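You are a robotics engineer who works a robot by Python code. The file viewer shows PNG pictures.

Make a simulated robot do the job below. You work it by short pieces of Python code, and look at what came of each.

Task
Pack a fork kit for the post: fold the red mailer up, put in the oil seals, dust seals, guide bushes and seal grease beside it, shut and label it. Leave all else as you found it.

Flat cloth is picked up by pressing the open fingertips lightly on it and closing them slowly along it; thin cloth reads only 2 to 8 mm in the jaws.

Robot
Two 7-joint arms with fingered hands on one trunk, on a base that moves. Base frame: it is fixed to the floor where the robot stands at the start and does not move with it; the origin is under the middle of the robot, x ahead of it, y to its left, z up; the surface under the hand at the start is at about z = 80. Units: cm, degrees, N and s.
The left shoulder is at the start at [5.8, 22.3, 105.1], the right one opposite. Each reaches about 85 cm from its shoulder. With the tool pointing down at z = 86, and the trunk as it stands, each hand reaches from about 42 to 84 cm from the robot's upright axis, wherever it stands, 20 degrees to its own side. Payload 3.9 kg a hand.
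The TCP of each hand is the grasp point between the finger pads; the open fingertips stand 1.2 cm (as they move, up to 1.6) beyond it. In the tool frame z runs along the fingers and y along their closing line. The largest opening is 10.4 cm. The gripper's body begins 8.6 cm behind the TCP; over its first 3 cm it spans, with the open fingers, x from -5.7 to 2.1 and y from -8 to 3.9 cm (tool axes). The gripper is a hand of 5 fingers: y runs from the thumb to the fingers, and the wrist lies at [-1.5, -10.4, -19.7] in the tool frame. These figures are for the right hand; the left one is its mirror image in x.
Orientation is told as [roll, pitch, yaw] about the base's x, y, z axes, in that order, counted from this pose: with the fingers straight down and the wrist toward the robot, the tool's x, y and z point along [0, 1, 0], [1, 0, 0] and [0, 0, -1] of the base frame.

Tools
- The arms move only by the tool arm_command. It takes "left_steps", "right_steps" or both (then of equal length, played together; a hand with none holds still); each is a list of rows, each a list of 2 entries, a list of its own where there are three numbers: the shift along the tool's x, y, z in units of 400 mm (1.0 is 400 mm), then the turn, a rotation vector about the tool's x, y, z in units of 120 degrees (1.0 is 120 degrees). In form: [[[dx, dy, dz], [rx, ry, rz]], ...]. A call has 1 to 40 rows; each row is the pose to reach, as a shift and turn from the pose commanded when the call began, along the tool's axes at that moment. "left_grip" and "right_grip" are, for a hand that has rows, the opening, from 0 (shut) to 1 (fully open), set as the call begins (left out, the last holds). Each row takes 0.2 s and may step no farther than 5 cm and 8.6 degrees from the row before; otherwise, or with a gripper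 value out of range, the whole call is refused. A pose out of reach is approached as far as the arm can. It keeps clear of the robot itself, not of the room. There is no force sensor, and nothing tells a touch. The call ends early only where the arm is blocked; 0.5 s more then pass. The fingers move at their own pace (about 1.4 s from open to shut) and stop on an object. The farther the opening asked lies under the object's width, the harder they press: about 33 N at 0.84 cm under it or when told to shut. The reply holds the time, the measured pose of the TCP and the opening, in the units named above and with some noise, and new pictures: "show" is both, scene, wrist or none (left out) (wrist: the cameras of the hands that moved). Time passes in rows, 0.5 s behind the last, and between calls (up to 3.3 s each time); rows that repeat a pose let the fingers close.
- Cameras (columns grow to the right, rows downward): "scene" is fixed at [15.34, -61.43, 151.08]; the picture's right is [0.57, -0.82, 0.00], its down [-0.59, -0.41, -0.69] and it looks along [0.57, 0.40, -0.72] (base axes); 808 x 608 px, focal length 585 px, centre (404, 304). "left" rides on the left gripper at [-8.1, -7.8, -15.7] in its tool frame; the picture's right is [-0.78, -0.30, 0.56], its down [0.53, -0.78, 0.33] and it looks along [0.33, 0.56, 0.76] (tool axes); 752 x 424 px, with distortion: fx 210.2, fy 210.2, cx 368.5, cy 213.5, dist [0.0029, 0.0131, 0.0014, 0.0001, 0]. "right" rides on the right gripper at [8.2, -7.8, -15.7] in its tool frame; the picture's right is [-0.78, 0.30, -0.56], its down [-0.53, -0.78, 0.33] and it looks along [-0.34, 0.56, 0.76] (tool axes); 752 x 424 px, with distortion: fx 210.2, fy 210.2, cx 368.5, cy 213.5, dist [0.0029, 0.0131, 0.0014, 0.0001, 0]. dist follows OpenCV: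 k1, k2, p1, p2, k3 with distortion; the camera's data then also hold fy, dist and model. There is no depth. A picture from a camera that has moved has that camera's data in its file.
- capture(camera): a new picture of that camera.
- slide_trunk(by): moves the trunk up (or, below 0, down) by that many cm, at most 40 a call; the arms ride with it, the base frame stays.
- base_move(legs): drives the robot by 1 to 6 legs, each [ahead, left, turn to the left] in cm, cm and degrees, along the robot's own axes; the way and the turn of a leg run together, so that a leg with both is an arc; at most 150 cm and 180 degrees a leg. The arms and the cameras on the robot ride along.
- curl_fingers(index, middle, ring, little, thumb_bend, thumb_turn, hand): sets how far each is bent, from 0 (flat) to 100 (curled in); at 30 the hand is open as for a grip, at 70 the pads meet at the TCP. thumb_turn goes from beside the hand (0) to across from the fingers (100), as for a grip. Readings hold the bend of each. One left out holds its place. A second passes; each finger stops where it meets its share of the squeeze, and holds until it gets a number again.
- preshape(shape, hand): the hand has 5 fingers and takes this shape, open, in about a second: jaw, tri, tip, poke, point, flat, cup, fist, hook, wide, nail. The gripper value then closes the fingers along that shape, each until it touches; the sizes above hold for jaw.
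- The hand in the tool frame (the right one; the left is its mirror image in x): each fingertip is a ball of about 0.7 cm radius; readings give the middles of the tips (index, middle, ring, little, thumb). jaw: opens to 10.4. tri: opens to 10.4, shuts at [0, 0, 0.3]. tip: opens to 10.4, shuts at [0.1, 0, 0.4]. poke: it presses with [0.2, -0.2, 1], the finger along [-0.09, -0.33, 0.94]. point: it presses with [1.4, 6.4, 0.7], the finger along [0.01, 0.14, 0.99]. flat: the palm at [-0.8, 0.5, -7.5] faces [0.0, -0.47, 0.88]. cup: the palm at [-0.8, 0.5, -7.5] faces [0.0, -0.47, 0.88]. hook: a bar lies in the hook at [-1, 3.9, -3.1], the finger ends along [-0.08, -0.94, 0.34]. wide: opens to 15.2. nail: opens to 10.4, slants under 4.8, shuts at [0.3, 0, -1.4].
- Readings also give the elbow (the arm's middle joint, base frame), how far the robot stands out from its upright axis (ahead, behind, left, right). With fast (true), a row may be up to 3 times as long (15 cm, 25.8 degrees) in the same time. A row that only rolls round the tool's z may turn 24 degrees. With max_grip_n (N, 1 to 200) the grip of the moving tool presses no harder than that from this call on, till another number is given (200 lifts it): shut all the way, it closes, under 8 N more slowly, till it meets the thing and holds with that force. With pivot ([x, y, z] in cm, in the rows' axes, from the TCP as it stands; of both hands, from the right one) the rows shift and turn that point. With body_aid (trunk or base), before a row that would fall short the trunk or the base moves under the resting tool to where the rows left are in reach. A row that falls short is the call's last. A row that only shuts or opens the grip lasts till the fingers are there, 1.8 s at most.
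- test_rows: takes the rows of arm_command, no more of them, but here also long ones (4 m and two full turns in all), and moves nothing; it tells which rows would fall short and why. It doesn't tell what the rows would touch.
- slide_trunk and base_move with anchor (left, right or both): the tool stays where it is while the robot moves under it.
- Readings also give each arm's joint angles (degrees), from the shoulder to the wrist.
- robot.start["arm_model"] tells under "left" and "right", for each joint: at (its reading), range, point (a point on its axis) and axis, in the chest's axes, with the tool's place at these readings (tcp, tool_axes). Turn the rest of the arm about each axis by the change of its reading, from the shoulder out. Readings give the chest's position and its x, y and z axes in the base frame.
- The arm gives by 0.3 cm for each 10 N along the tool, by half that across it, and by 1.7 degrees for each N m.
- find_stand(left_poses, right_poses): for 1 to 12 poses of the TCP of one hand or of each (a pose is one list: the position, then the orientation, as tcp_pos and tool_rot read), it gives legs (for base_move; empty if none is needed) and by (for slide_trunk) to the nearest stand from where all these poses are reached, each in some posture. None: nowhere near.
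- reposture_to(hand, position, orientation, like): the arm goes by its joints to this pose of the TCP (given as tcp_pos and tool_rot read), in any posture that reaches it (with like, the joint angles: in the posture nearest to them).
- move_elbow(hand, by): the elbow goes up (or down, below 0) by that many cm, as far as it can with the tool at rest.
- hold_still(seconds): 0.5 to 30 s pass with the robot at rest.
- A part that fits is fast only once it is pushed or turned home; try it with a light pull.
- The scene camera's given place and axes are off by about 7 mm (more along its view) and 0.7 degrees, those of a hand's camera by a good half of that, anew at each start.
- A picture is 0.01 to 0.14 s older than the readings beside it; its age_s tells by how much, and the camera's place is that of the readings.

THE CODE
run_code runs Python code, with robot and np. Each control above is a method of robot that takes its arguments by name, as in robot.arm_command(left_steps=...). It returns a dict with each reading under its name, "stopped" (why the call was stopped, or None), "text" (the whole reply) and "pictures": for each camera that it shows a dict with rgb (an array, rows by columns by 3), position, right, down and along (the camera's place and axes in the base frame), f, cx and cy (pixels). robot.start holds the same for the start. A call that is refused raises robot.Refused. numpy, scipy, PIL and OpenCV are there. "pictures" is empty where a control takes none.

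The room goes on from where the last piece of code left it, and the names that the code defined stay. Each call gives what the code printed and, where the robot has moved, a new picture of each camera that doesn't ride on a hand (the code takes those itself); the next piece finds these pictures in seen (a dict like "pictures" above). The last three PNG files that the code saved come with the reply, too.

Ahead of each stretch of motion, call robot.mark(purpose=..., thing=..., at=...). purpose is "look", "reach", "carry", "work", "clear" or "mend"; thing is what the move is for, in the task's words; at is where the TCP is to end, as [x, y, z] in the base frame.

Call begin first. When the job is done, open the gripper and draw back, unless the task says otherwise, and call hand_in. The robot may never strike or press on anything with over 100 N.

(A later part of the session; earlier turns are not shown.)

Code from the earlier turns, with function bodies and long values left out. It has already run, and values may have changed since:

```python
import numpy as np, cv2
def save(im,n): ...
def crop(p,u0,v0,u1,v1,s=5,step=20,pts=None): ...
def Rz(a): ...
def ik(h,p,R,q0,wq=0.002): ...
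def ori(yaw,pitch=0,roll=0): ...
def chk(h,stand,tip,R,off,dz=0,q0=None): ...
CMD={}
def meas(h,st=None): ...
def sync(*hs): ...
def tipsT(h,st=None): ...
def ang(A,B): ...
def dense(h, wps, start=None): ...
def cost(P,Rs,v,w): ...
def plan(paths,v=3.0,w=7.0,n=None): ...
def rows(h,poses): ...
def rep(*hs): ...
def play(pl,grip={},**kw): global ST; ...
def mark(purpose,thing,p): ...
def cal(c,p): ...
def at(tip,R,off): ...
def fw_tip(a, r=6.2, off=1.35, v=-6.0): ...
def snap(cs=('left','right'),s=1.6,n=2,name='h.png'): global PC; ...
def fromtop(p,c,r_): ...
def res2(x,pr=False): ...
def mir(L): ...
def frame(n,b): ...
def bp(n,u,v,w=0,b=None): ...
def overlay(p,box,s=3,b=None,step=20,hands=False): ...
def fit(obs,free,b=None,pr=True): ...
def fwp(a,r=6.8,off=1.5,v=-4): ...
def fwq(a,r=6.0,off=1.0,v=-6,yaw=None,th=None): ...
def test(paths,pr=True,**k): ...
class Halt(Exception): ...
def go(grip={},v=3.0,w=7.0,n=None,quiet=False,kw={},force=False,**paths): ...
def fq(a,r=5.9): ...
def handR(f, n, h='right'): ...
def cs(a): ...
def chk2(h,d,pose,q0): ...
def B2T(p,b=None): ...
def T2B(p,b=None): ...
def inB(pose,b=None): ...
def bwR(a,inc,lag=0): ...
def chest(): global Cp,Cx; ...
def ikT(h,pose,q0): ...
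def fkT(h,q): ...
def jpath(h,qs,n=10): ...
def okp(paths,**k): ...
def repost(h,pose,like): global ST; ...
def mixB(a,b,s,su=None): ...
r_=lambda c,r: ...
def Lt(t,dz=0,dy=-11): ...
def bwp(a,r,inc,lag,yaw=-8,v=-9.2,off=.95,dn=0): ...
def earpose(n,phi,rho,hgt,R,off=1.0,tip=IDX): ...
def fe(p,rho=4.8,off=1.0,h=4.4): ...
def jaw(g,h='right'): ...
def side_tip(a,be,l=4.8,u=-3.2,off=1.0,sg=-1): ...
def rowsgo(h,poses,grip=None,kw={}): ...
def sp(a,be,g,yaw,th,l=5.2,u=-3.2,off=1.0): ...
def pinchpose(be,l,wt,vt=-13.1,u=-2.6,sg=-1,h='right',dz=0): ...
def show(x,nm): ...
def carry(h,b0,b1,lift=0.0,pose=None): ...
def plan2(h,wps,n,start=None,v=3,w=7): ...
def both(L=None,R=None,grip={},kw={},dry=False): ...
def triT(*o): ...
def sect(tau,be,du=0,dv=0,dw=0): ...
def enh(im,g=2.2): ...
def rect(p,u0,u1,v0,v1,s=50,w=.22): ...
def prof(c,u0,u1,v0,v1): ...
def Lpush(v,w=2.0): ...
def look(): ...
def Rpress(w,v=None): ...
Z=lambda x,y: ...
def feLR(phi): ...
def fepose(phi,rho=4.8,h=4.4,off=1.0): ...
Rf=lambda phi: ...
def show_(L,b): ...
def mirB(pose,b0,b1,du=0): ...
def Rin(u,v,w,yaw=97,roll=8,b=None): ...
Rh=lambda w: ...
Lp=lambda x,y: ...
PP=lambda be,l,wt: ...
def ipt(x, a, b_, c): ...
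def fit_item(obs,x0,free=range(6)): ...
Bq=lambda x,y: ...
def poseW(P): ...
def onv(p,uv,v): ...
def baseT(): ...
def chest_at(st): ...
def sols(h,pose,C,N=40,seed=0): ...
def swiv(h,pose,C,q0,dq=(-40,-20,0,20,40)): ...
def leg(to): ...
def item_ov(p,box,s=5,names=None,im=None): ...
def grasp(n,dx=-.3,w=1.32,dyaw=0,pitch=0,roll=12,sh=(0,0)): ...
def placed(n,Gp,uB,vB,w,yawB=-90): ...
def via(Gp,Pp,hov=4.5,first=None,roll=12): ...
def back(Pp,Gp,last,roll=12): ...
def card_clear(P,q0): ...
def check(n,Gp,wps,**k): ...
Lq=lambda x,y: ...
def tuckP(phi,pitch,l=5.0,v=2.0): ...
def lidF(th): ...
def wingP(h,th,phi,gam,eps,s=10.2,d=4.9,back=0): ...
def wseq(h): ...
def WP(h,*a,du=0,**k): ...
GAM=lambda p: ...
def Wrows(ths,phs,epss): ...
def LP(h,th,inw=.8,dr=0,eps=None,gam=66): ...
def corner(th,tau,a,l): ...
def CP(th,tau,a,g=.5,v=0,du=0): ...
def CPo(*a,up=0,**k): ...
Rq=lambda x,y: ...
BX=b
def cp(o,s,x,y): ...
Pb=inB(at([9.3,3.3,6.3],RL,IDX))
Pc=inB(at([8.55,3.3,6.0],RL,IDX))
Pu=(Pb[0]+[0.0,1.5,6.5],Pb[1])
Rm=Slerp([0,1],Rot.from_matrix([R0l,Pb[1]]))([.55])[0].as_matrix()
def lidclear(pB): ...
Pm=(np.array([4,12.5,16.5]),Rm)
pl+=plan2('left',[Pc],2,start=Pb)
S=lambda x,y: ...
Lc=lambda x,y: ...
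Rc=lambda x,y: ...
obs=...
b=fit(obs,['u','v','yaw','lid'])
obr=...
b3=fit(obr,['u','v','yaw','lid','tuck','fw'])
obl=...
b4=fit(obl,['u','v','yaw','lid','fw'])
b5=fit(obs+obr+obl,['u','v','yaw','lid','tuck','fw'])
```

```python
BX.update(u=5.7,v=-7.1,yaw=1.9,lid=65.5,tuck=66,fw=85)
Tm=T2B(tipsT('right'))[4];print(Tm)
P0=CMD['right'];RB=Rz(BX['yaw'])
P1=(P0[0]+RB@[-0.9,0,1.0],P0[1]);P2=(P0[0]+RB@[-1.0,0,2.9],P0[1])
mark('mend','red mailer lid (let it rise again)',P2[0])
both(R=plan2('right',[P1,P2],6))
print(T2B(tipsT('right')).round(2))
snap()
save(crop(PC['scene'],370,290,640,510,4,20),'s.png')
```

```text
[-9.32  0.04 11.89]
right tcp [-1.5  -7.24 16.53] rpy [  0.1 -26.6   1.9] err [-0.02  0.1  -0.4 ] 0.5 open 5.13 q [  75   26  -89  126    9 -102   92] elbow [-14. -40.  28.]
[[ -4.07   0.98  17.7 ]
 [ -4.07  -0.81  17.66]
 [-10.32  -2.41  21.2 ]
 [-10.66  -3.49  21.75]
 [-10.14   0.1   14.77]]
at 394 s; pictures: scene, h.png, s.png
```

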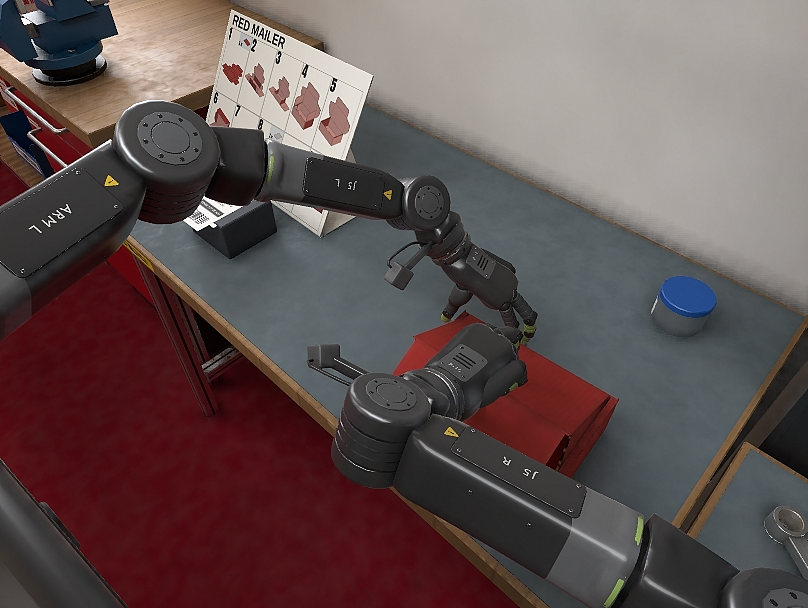

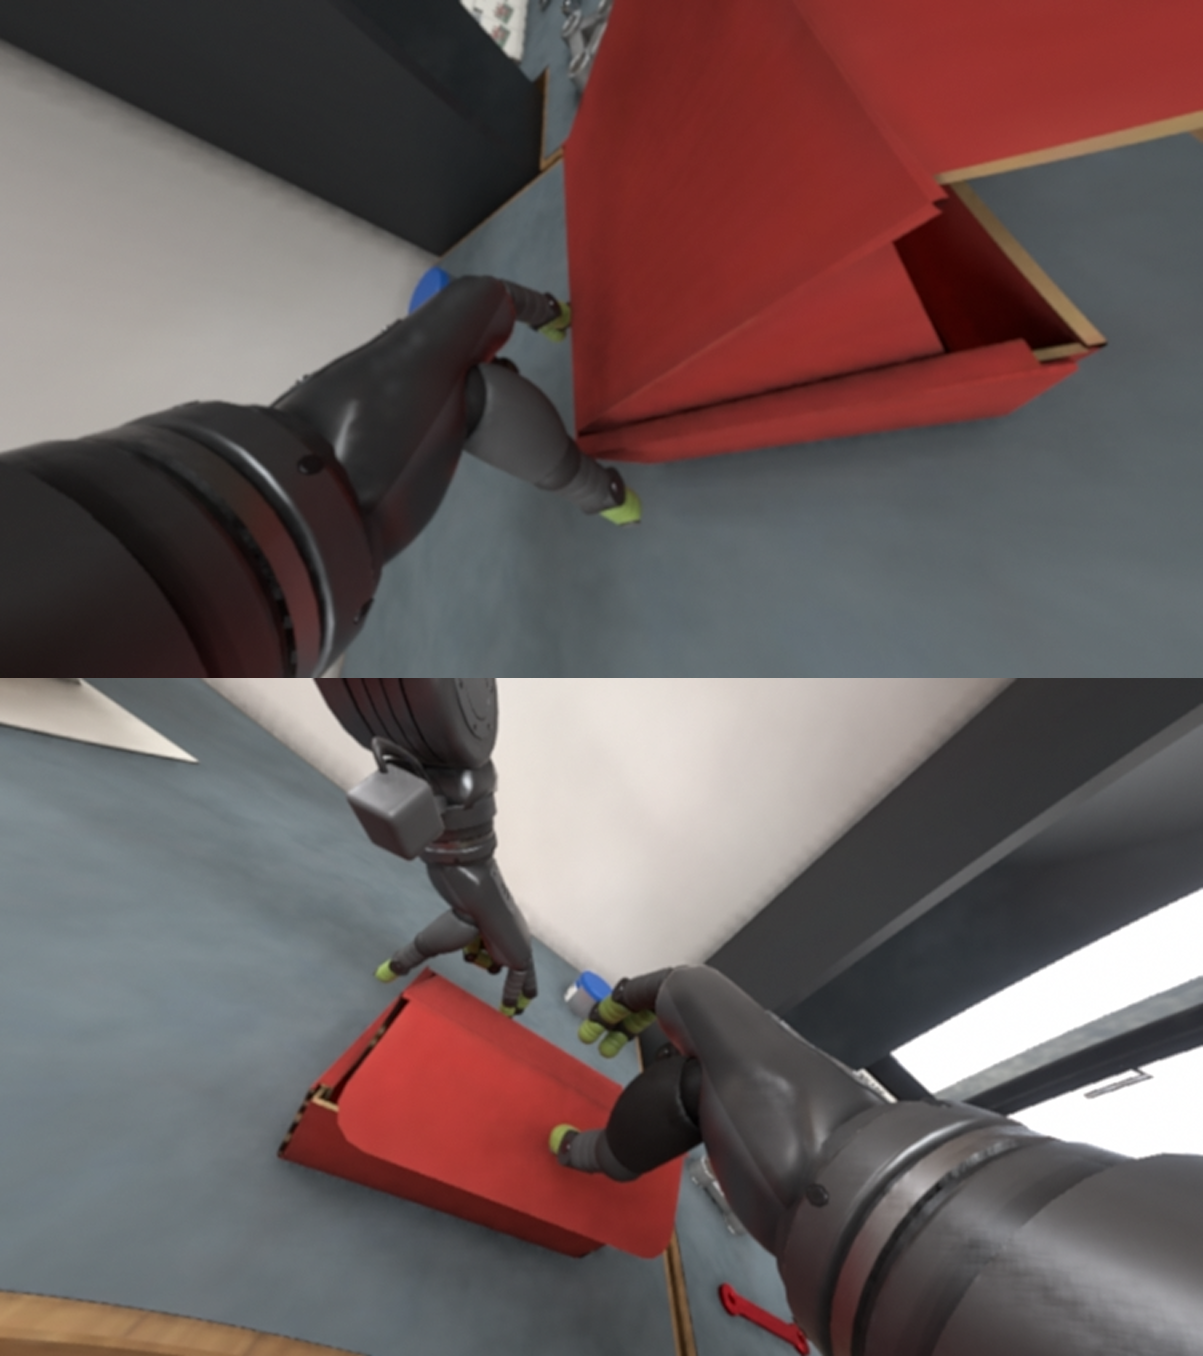

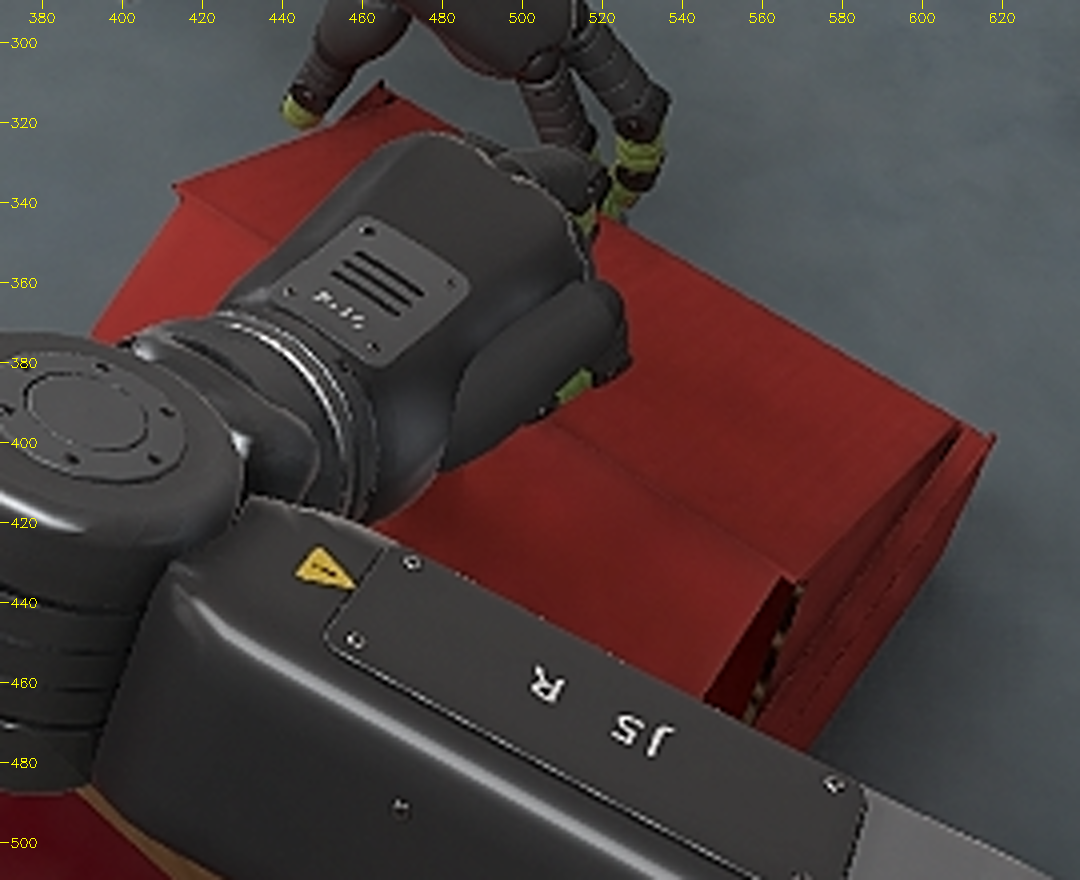

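```python
rep()
save(crop(PC['left'],340,0,752,320,3,20),'l.png')
save(crop(PC['right'],165,155,460,375,4,20),'r.png')
obs=[('scene','oL',7.8,19.8,S(381,81)),('scene','oR',7.8,-19.8,S(997,438)),('scene','lid',30.25,10.95,S(171,186)),('scene','lid',30.25,-10.95,S(797,584))]
b=fit(obs,['u','v','yaw','lid']);print('theta',90-(b['bw']-90+b['lid']))
```

```text
left tcp [12.72  2.19  6.01] rpy [  5.7  -2.  -70.6] err [ 0.07 -0.05 -0.24] 0.2 open 10.29 q [  96   14 -126   54  -28   36  112] elbow [-17.  24.  38.]
right tcp [-1.5  -7.24 16.53] rpy [  0.1 -26.6   1.9] err [-0.02  0.1  -0.4 ] 0.5 open 5.13 q [  75   26  -89  126    9 -102   92] elbow [-14. -40.  28.]
{'u': 4.8, 'v': -7.3, 'yaw': 3.3, 'lid': 60.3} res [ 0.7  1.  -2.3 -0.4  0.7  0.2 -0.2 -0.1]
theta 28.222442757357108
at 394 s; pictures: l.png, r.png
```

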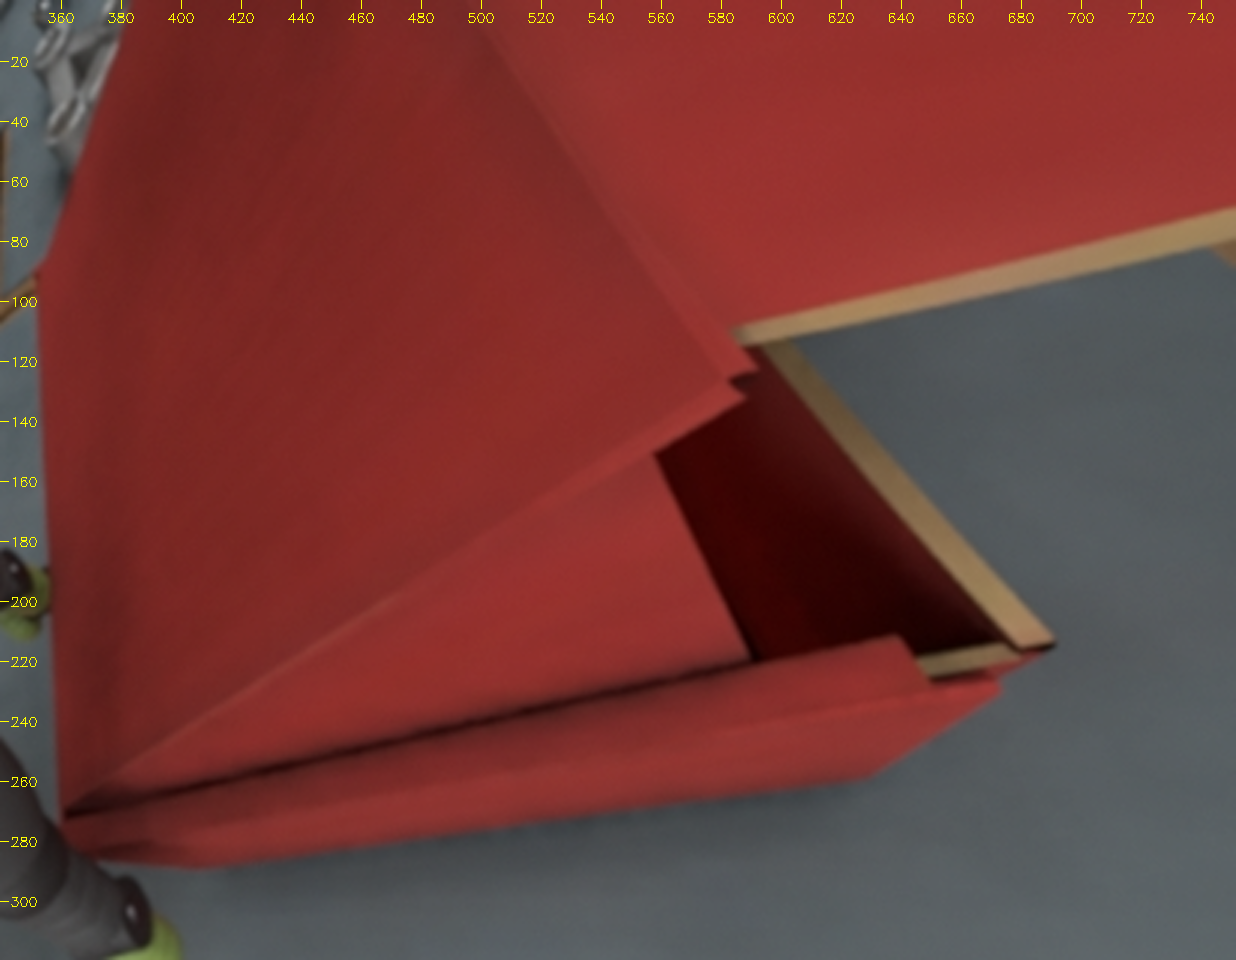

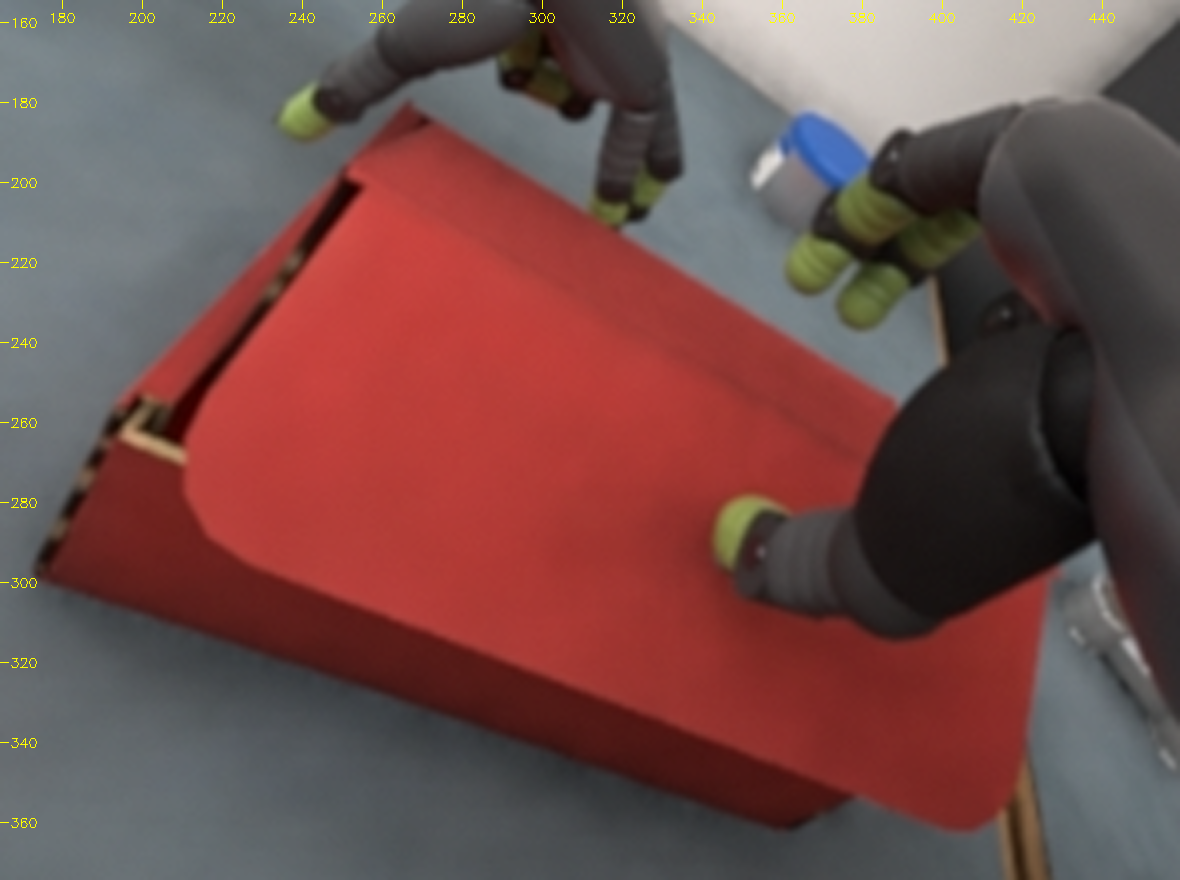

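```python
obr=[('right','base',-7.8,12.1,Rc(37,578)),('right','base',-7.8,-12.1,Rc(790,830)),('right','lid',30.35,10.95,Rc(345,172)),('right','oL',-7.85,19.85,Rc(112,408)),('right','fw',-15.42,11.78,Rc(125,437)),('right','tuck',37.35,8.0,Rc(250,568))]
b3=fit(obr,['u','v','yaw','lid','tuck','fw']);print('theta',90-(b3['bw']-90+b3['lid']))
obl=[('left','oL',-7.85,19.85,Lc(1000,688)),('left','lid',30.35,10.95,Lc(760,372)),('left','fw',-15.42,11.78,Lc(1040,645)),('left','base',-7.85,12.1,Lc(870,777)),('left','lid',15.45,-10.95,Lc(38,275)),('left','lid',15.45,10.95,Lc(65,810))]
b4=fit(obl,['u','v','yaw','lid','fw']);print('theta',90-(b4['bw']-90+b4['lid']))
BX.update(u=5.0,v=-7.2,yaw=3.2,lid=61,tuck=55,fw=85)
print(T2B(tipsT('right')).round(2), T2B(tipsT('left')).round(2))
TH1=jaw(1)[2]
offR=np.array([0,0,.35])
def TP(th,tau,l,pitch,du=0,n=0):
    F,T,tip=corner(th,tau,4,l);ph=np.radians(tau-th)
    T=T+[du,0,0]+n*np.array([-np.sin(ph),0,np.cos(ph)])
    P=inB(at(T,ori(0,pitch),TH1));return P[0]+offR,P[1]
wp1=[TP(27.5,55,5.9,-12,n=.6)]
wp2=[TP(27.8,62,5.85,-9),TP(29,74,5.75,-9,du=.15),TP(30.5,86,5.6,-11,du=.45),TP(32,96,5.5,-13,du=.65),TP(32.5,104,5.4,-14,du=.7)]
pl=plan2('right',wp1,4)+plan2('right',wp2,9,start=wp1[-1])
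for P in pl: print(T2B(P[0]-offR+P[1]@TH1).round(2),T2B(P[0]-offR+P[1]@[0,5.9,.4]).round(2))
both(R=pl,dry=True)
```

```text
{'u': 5.5, 'v': -7.1, 'yaw': 3.7, 'lid': 61.5, 'tuck': 63.3, 'fw': 84.6} res [-1.7  0.4 -0.8  0.3 -0.2  0.5  4.6 -0.4 -1.4 -1.1  4.9  0.2]
theta 27.03151471648342
{'u': 5.3, 'v': -7.2, 'yaw': 2.9, 'lid': 61.9, 'fw': 86.0} res [ 0.8 -7.2 -0.   0.   0.1  0.9 -2.   0.8 -1.7  0.4 -4.7 -1.8]
theta 26.646646977498357
[[ -3.34   1.14  17.7 ]
 [ -3.39  -0.65  17.66]
 [ -9.67  -2.11  21.2 ]
 [-10.03  -3.18  21.75]
 [ -9.43   0.4   14.77]] [[ 8.97  3.21  5.83]
 [10.83  3.6   5.85]
 [ 9.83 10.39 11.73]
 [10.94 10.79 12.53]
 [ 6.58 14.72  5.69]]
[-11.68   0.29  13.58] [-0.83  0.08 18.34]
[-11.68   0.18  13.49] [-0.47  0.05 17.31]
[-11.64   0.06  13.41] [-0.14  0.02 16.26]
[-11.61  -0.    13.37] [ 0.02 -0.   15.69]
[-11.52  -0.    13.06] [ 0.13 -0.   15.24]
[-11.24  -0.    12.56] [ 0.46  0.   14.46]
[-10.81  -0.    12.12] [ 0.92 -0.   13.82]
[-10.21  -0.    11.74] [ 1.52 -0.   13.44]
[-9.49  0.   11.51] [ 2.21  0.   13.4 ]
[-8.76 -0.   11.35] [ 2.9   0.   13.47]
[-8.02  0.   11.29] [ 3.59 -0.   13.67]
[-7.28  0.   11.18] [ 4.28 -0.   13.8 ]
[-6.87  0.   11.08] [ 4.66 -0.   13.8 ]
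13 rows ok
at 394 s; pictures: scene
```

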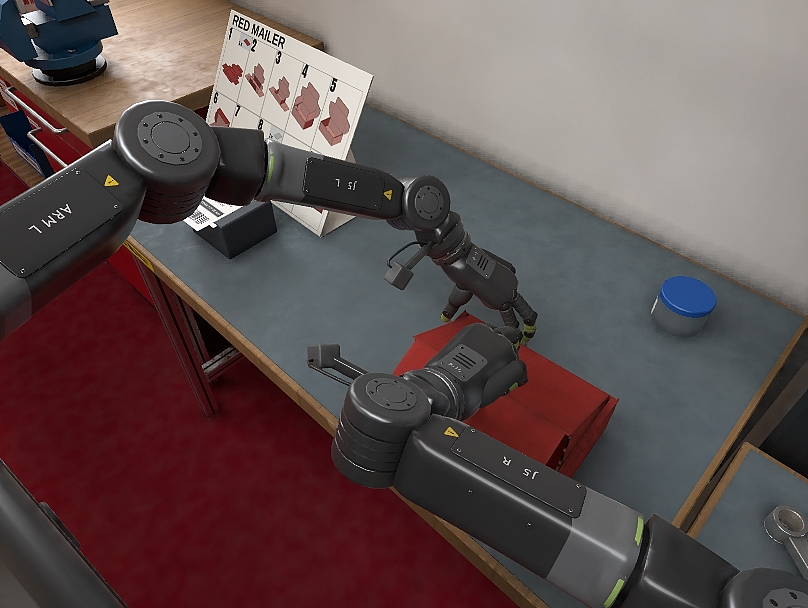

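```python
BX.update(u=5.2,v=-7.2,yaw=3.2)
wp1=[TP(27.5,56,5.9,-12,n=.6)]
wp2=[TP(27.6,63,5.9,-9),TP(29,74,5.8,-9,du=.1),TP(30.5,86,5.65,-11,du=.35),TP(32,96,5.5,-13,du=.5),TP(32.5,103,5.4,-14,du=.55)]
pl=plan2('right',wp1,4)+plan2('right',wp2,8,start=wp1[-1])
mark('work','red mailer tuck flap (bend it in)',wp2[-1][0])
both(R=pl,grip={'right':1.0})
print(T2B(tipsT('right')).round(2), T2B(tipsT('left')).round(2))
snap()
save(crop(PC['scene'],370,290,640,510,4,20),'s.png')
```

```text
right tcp [ 3.85 -7.27 12.64] rpy [ -0.2 -13.7   3.5] err [ 0.05  0.01 -0.51] 0.4 open 9.79 q [ 74  27 -83 110  24 -87  82] elbow [-15. -40.  28.]
[[ 4.28  0.91 13.69]
 [ 4.45 -0.84 13.64]
 [-3.34 -2.48 17.9 ]
 [-3.54 -3.56 18.52]
 [-7.16 -0.01 11.15]] [[ 9.17  3.29  5.94]
 [10.78  3.62  5.99]
 [ 9.7  10.4  11.87]
 [10.81 10.82 12.67]
 [ 6.4  14.69  5.83]]
at 398 s; pictures: scene, h.png, s.png
```

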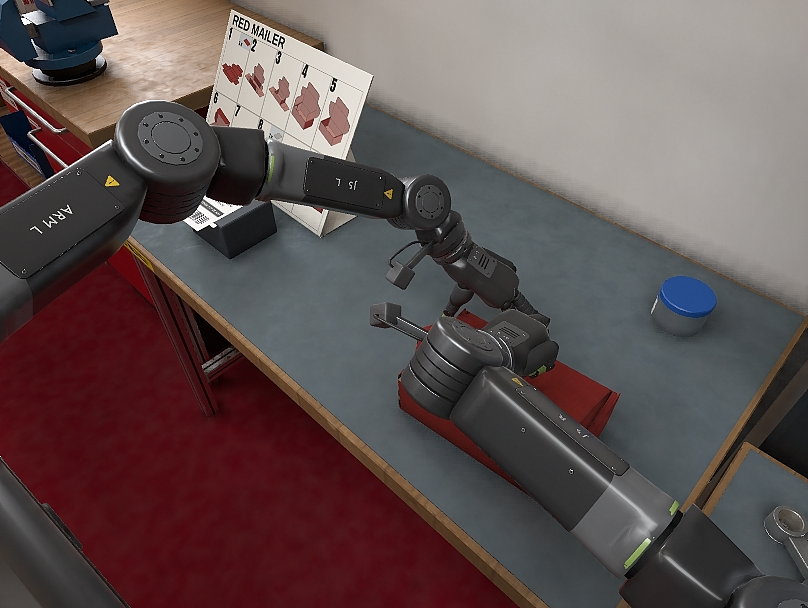

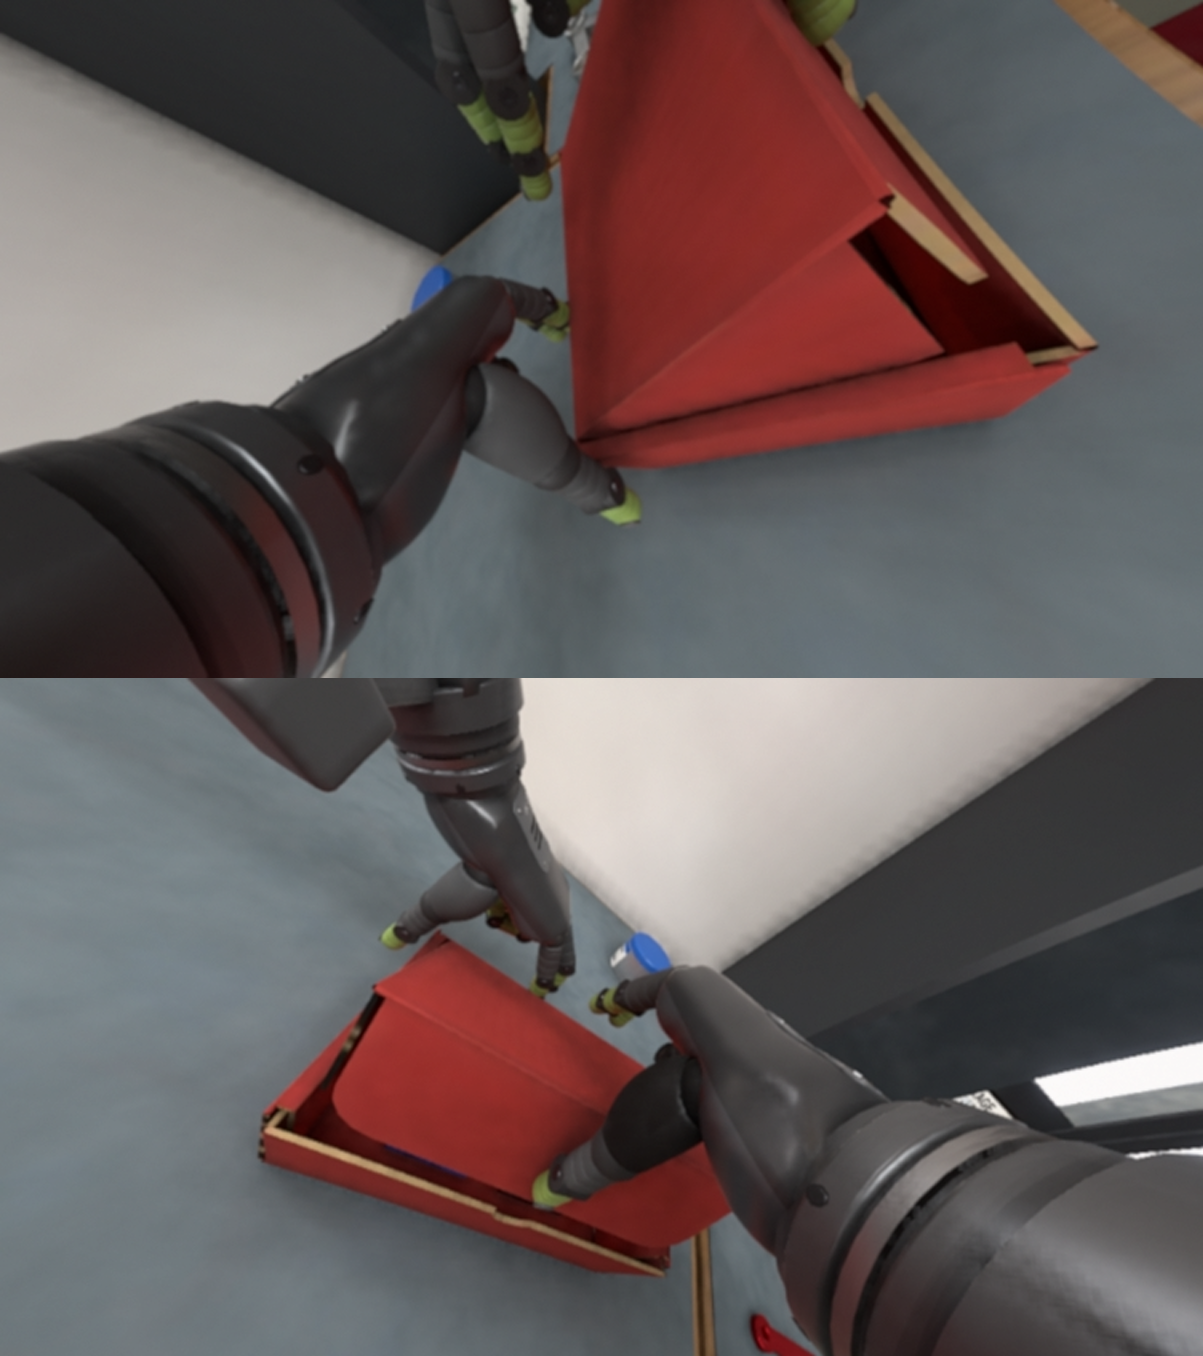

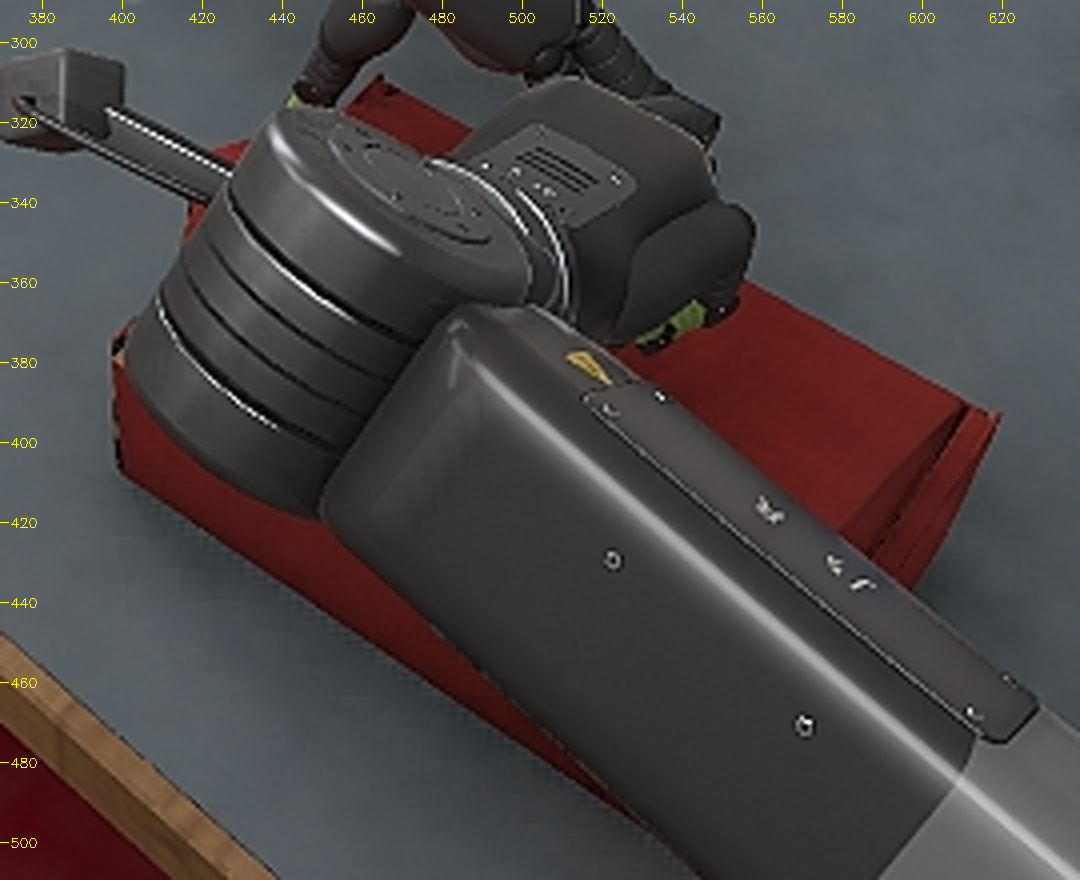

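```python
save(crop(PC['left'],340,0,752,320,3,20),'l.png')
save(crop(PC['right'],155,150,470,385,4,20),'r.png')
```

```text
at 398 s; pictures: l.png, r.png
```

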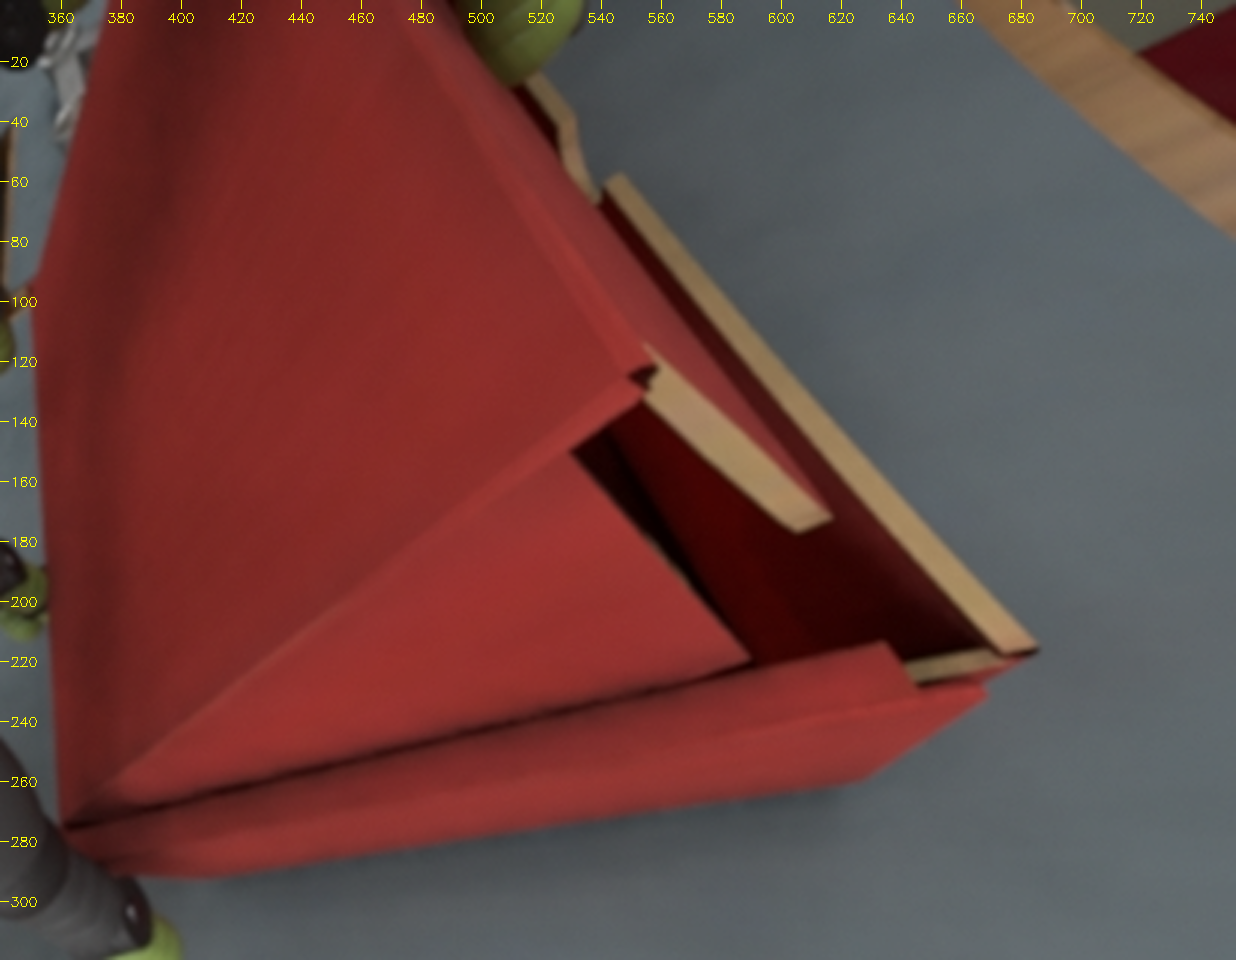

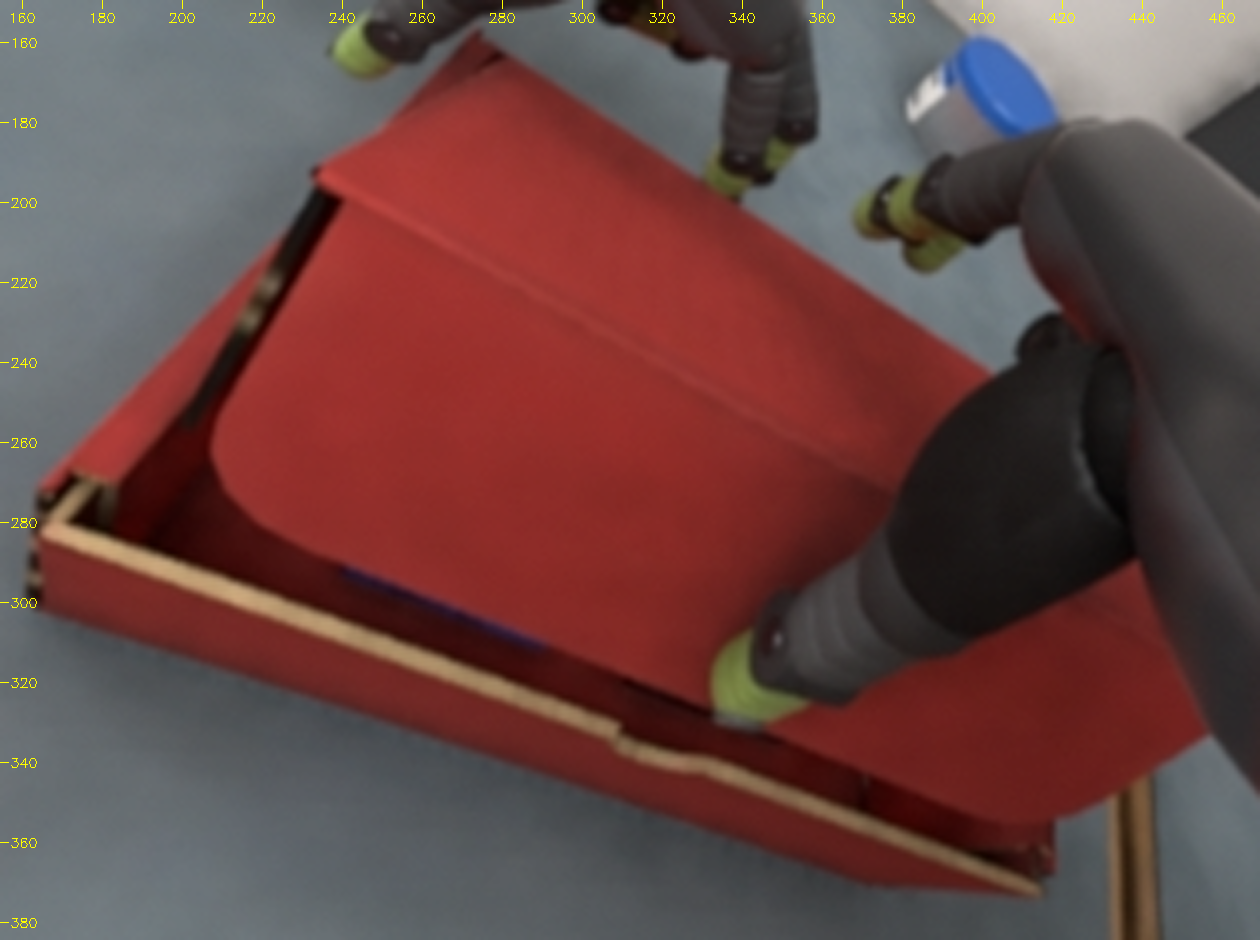

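```python
Rc=lambda x,y:cp((155,150),4,x,y)
obr=[('right','base',-7.8,11.78,Rc(42,610)),('right','lid',30.35,10.95,Rc(318,170)),('right','oL',-7.85,19.85,Rc(36,492)),('right','oL',7.8,19.85,Rc(480,30)),('right','fw',-15.42,11.78,Rc(45,530)),('right','fw',-15.42,-11.78,Rc(1042,893)),('right','fw',-15.42,1.0,Rc(617,730)),('right','tuck',37.35,8.0,Rc(300,548))]
b3=fit(obr,['u','v','yaw','lid','tuck','fw']);print('theta',90-(b3['bw']-90+b3['lid']))
obl=[('left','oL',-7.85,19.85,Lc(987,693)),('left','lid',30.35,10.95,Lc(652,375)),('left','fw',-15.42,11.78,Lc(1022,650)),('left','base',-7.85,12.1,Lc(865,778)),('left','lid',15.45,-10.95,Lc(30,280)),('left','lid',15.45,10.95,Lc(65,825)),('left','fw',-15.42,1.0,Lc(613,180)),('left','tuck',36.3,10.0,Lc(815,524))]
b4=fit(obl,['u','v','yaw','lid','tuck','fw']);print('theta',90-(b4['bw']-90+b4['lid']))
for b in (b3,b4):
    k=dict(BX);BX.update(b)
    print('thumb',T2B(tipsT('right'))[4].round(2),'tip',T2B(bp('tuck',37.35,0,0,b)).round(2),'C',T2B(bp('tuck',30.35,0,0,b)).round(2),'fw top',T2B(bp('fw',-15.42,0,0,b)).round(2))
    BX.update(k)
save(overlay(PC['left'],(340,0,752,320),3,b4),'l.png')
save(overlay(PC['right'],(155,150,470,385),4,b3),'r.png')
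```

```text
{'u': 5.8, 'v': -7.0, 'yaw': 4.8, 'lid': 57.4, 'tuck': 102.3, 'fw': 85.5} res [-0.7  1.3 -1.9 -0.6  2.4 -0.1  1.2 -1.3 -2.4 -2.1  1.4 -0.1  0.9  0.4  4.1  0.8]
theta 31.111067906046394
{'u': 5.8, 'v': -6.9, 'yaw': 4.2, 'lid': 57.8, 'tuck': 103.7, 'fw': 86.2} res [ 1.  -2.9  0.2  0.6  0.1  5.5 -1.8  3.9  0.1  3.7 -4.2 -2.  -0.5 -4.2 -0.4 -2.9]
theta 30.69328784452715
thumb [-7.8   0.06 11.15] tip [-7.57 -0.    9.09] C [-5.31  0.   15.72] fw top [-8.26  0.    7.97]
thumb [-7.77 -0.15 11.15] tip [-7.41 -0.    8.93] C [-5.37  0.   15.62] fw top [-8.17 -0.    7.97]
at 398 s; pictures: l.png, r.png
```

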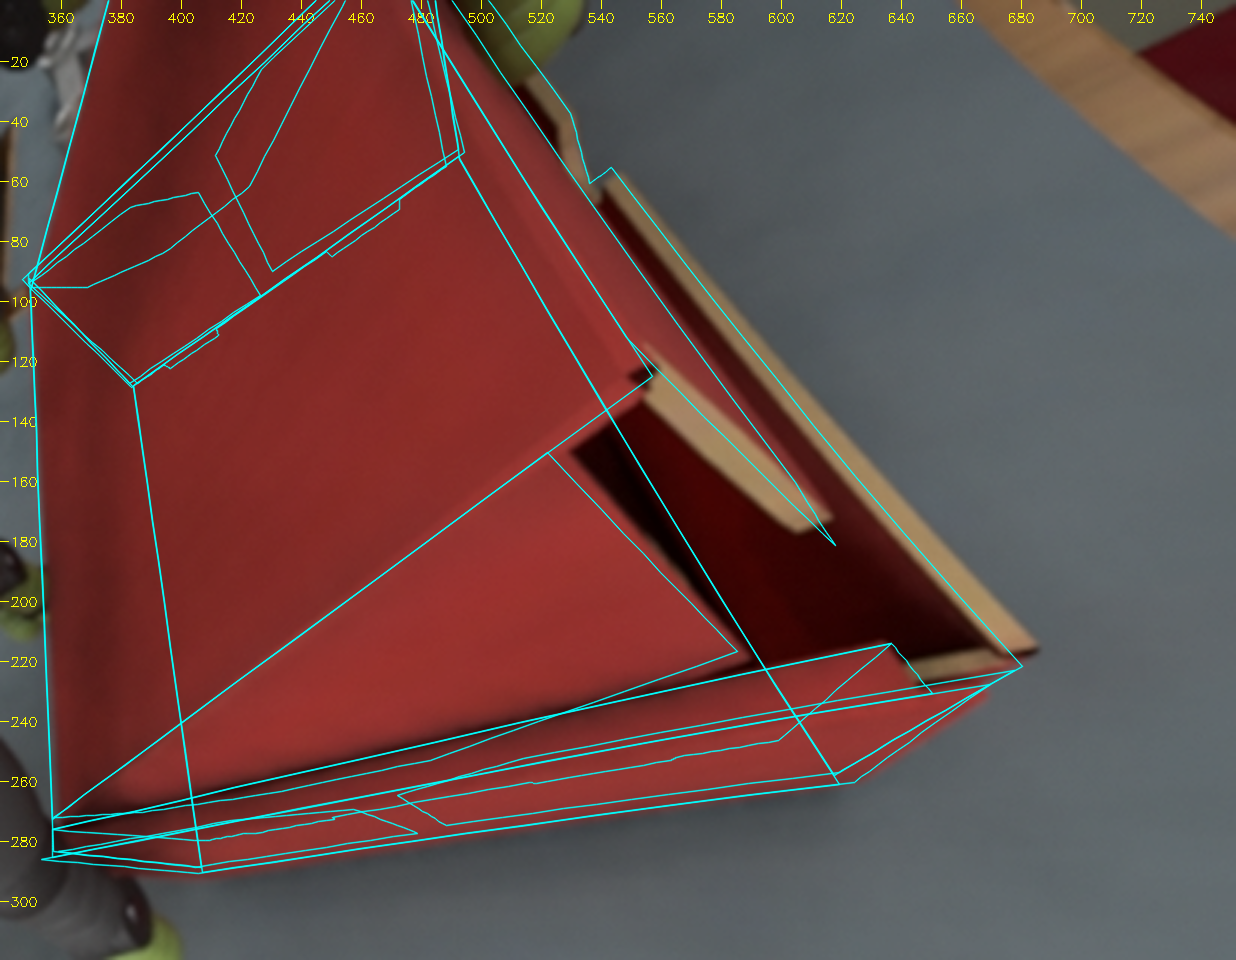

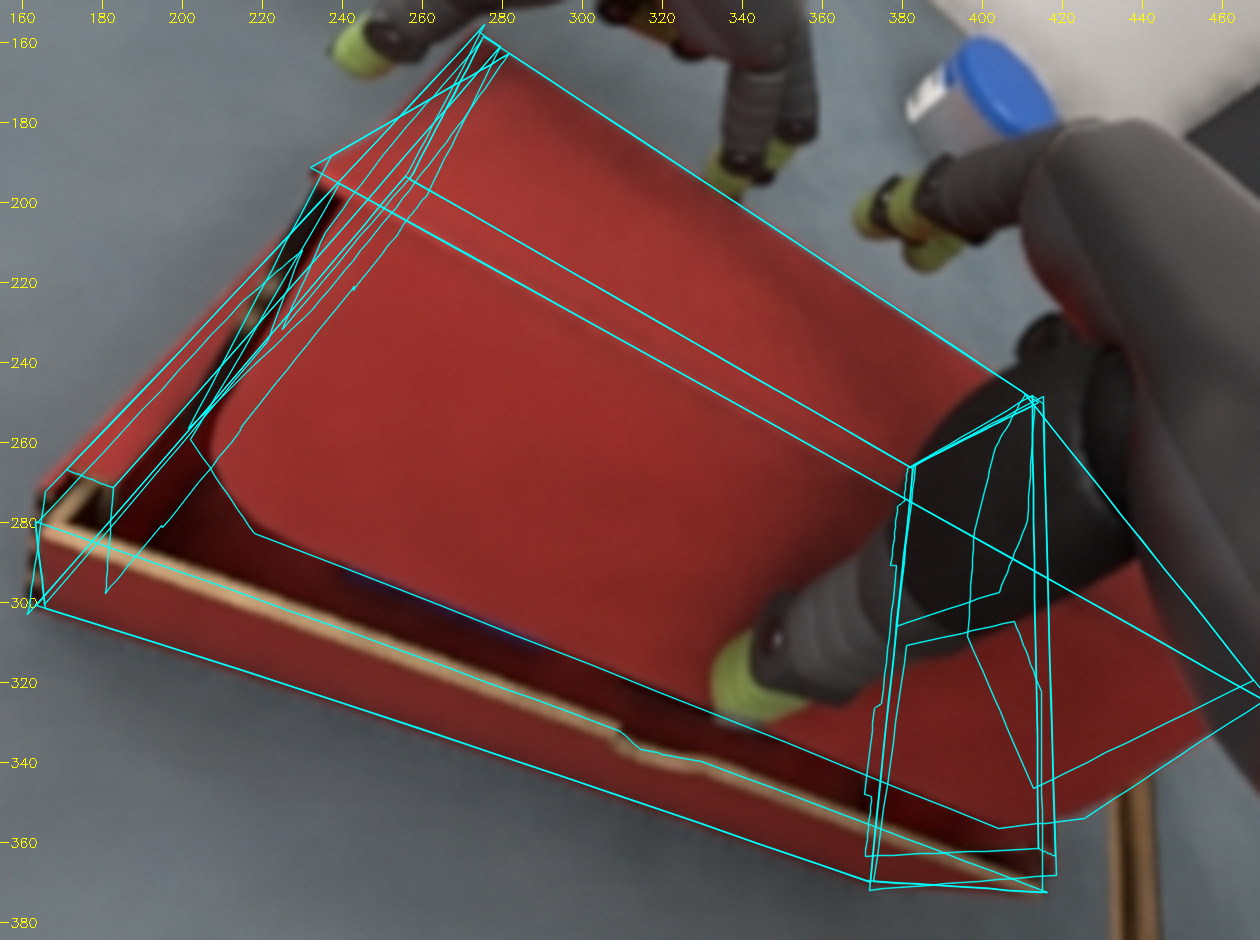

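```python
BX.update(u=5.75,v=-7.0,yaw=4.5,lid=57.5,tuck=103,fw=85.5)
P0=CMD['right'];RB=Rz(BX['yaw'])
P1=(P0[0]+RB@[-0.05,0,-1.3],P0[1]);P2=(P0[0]+RB@[-0.15,0,-2.55],P0[1])
mark('work','red mailer tuck flap (slide it inside the front wall)',P2[0])
both(R=plan2('right',[P1,P2],6))
print(T2B(tipsT('right')).round(2))
snap()
```

```text
right tcp [ 3.68 -7.24 10.43] rpy [ -0.1 -13.8   3.7] err [ 0.02  0.05 -0.17] 0.5 open 10.29 q [ 72  27 -85 110  21 -86  84] elbow [-15. -39.  27.]
[[ 3.55  0.73 11.49]
 [ 3.7  -1.03 11.44]
 [-4.13 -2.54 15.69]
 [-4.36 -3.61 16.3 ]
 [-7.75  0.04  8.81]]
at 399 s; pictures: scene, h.png
```

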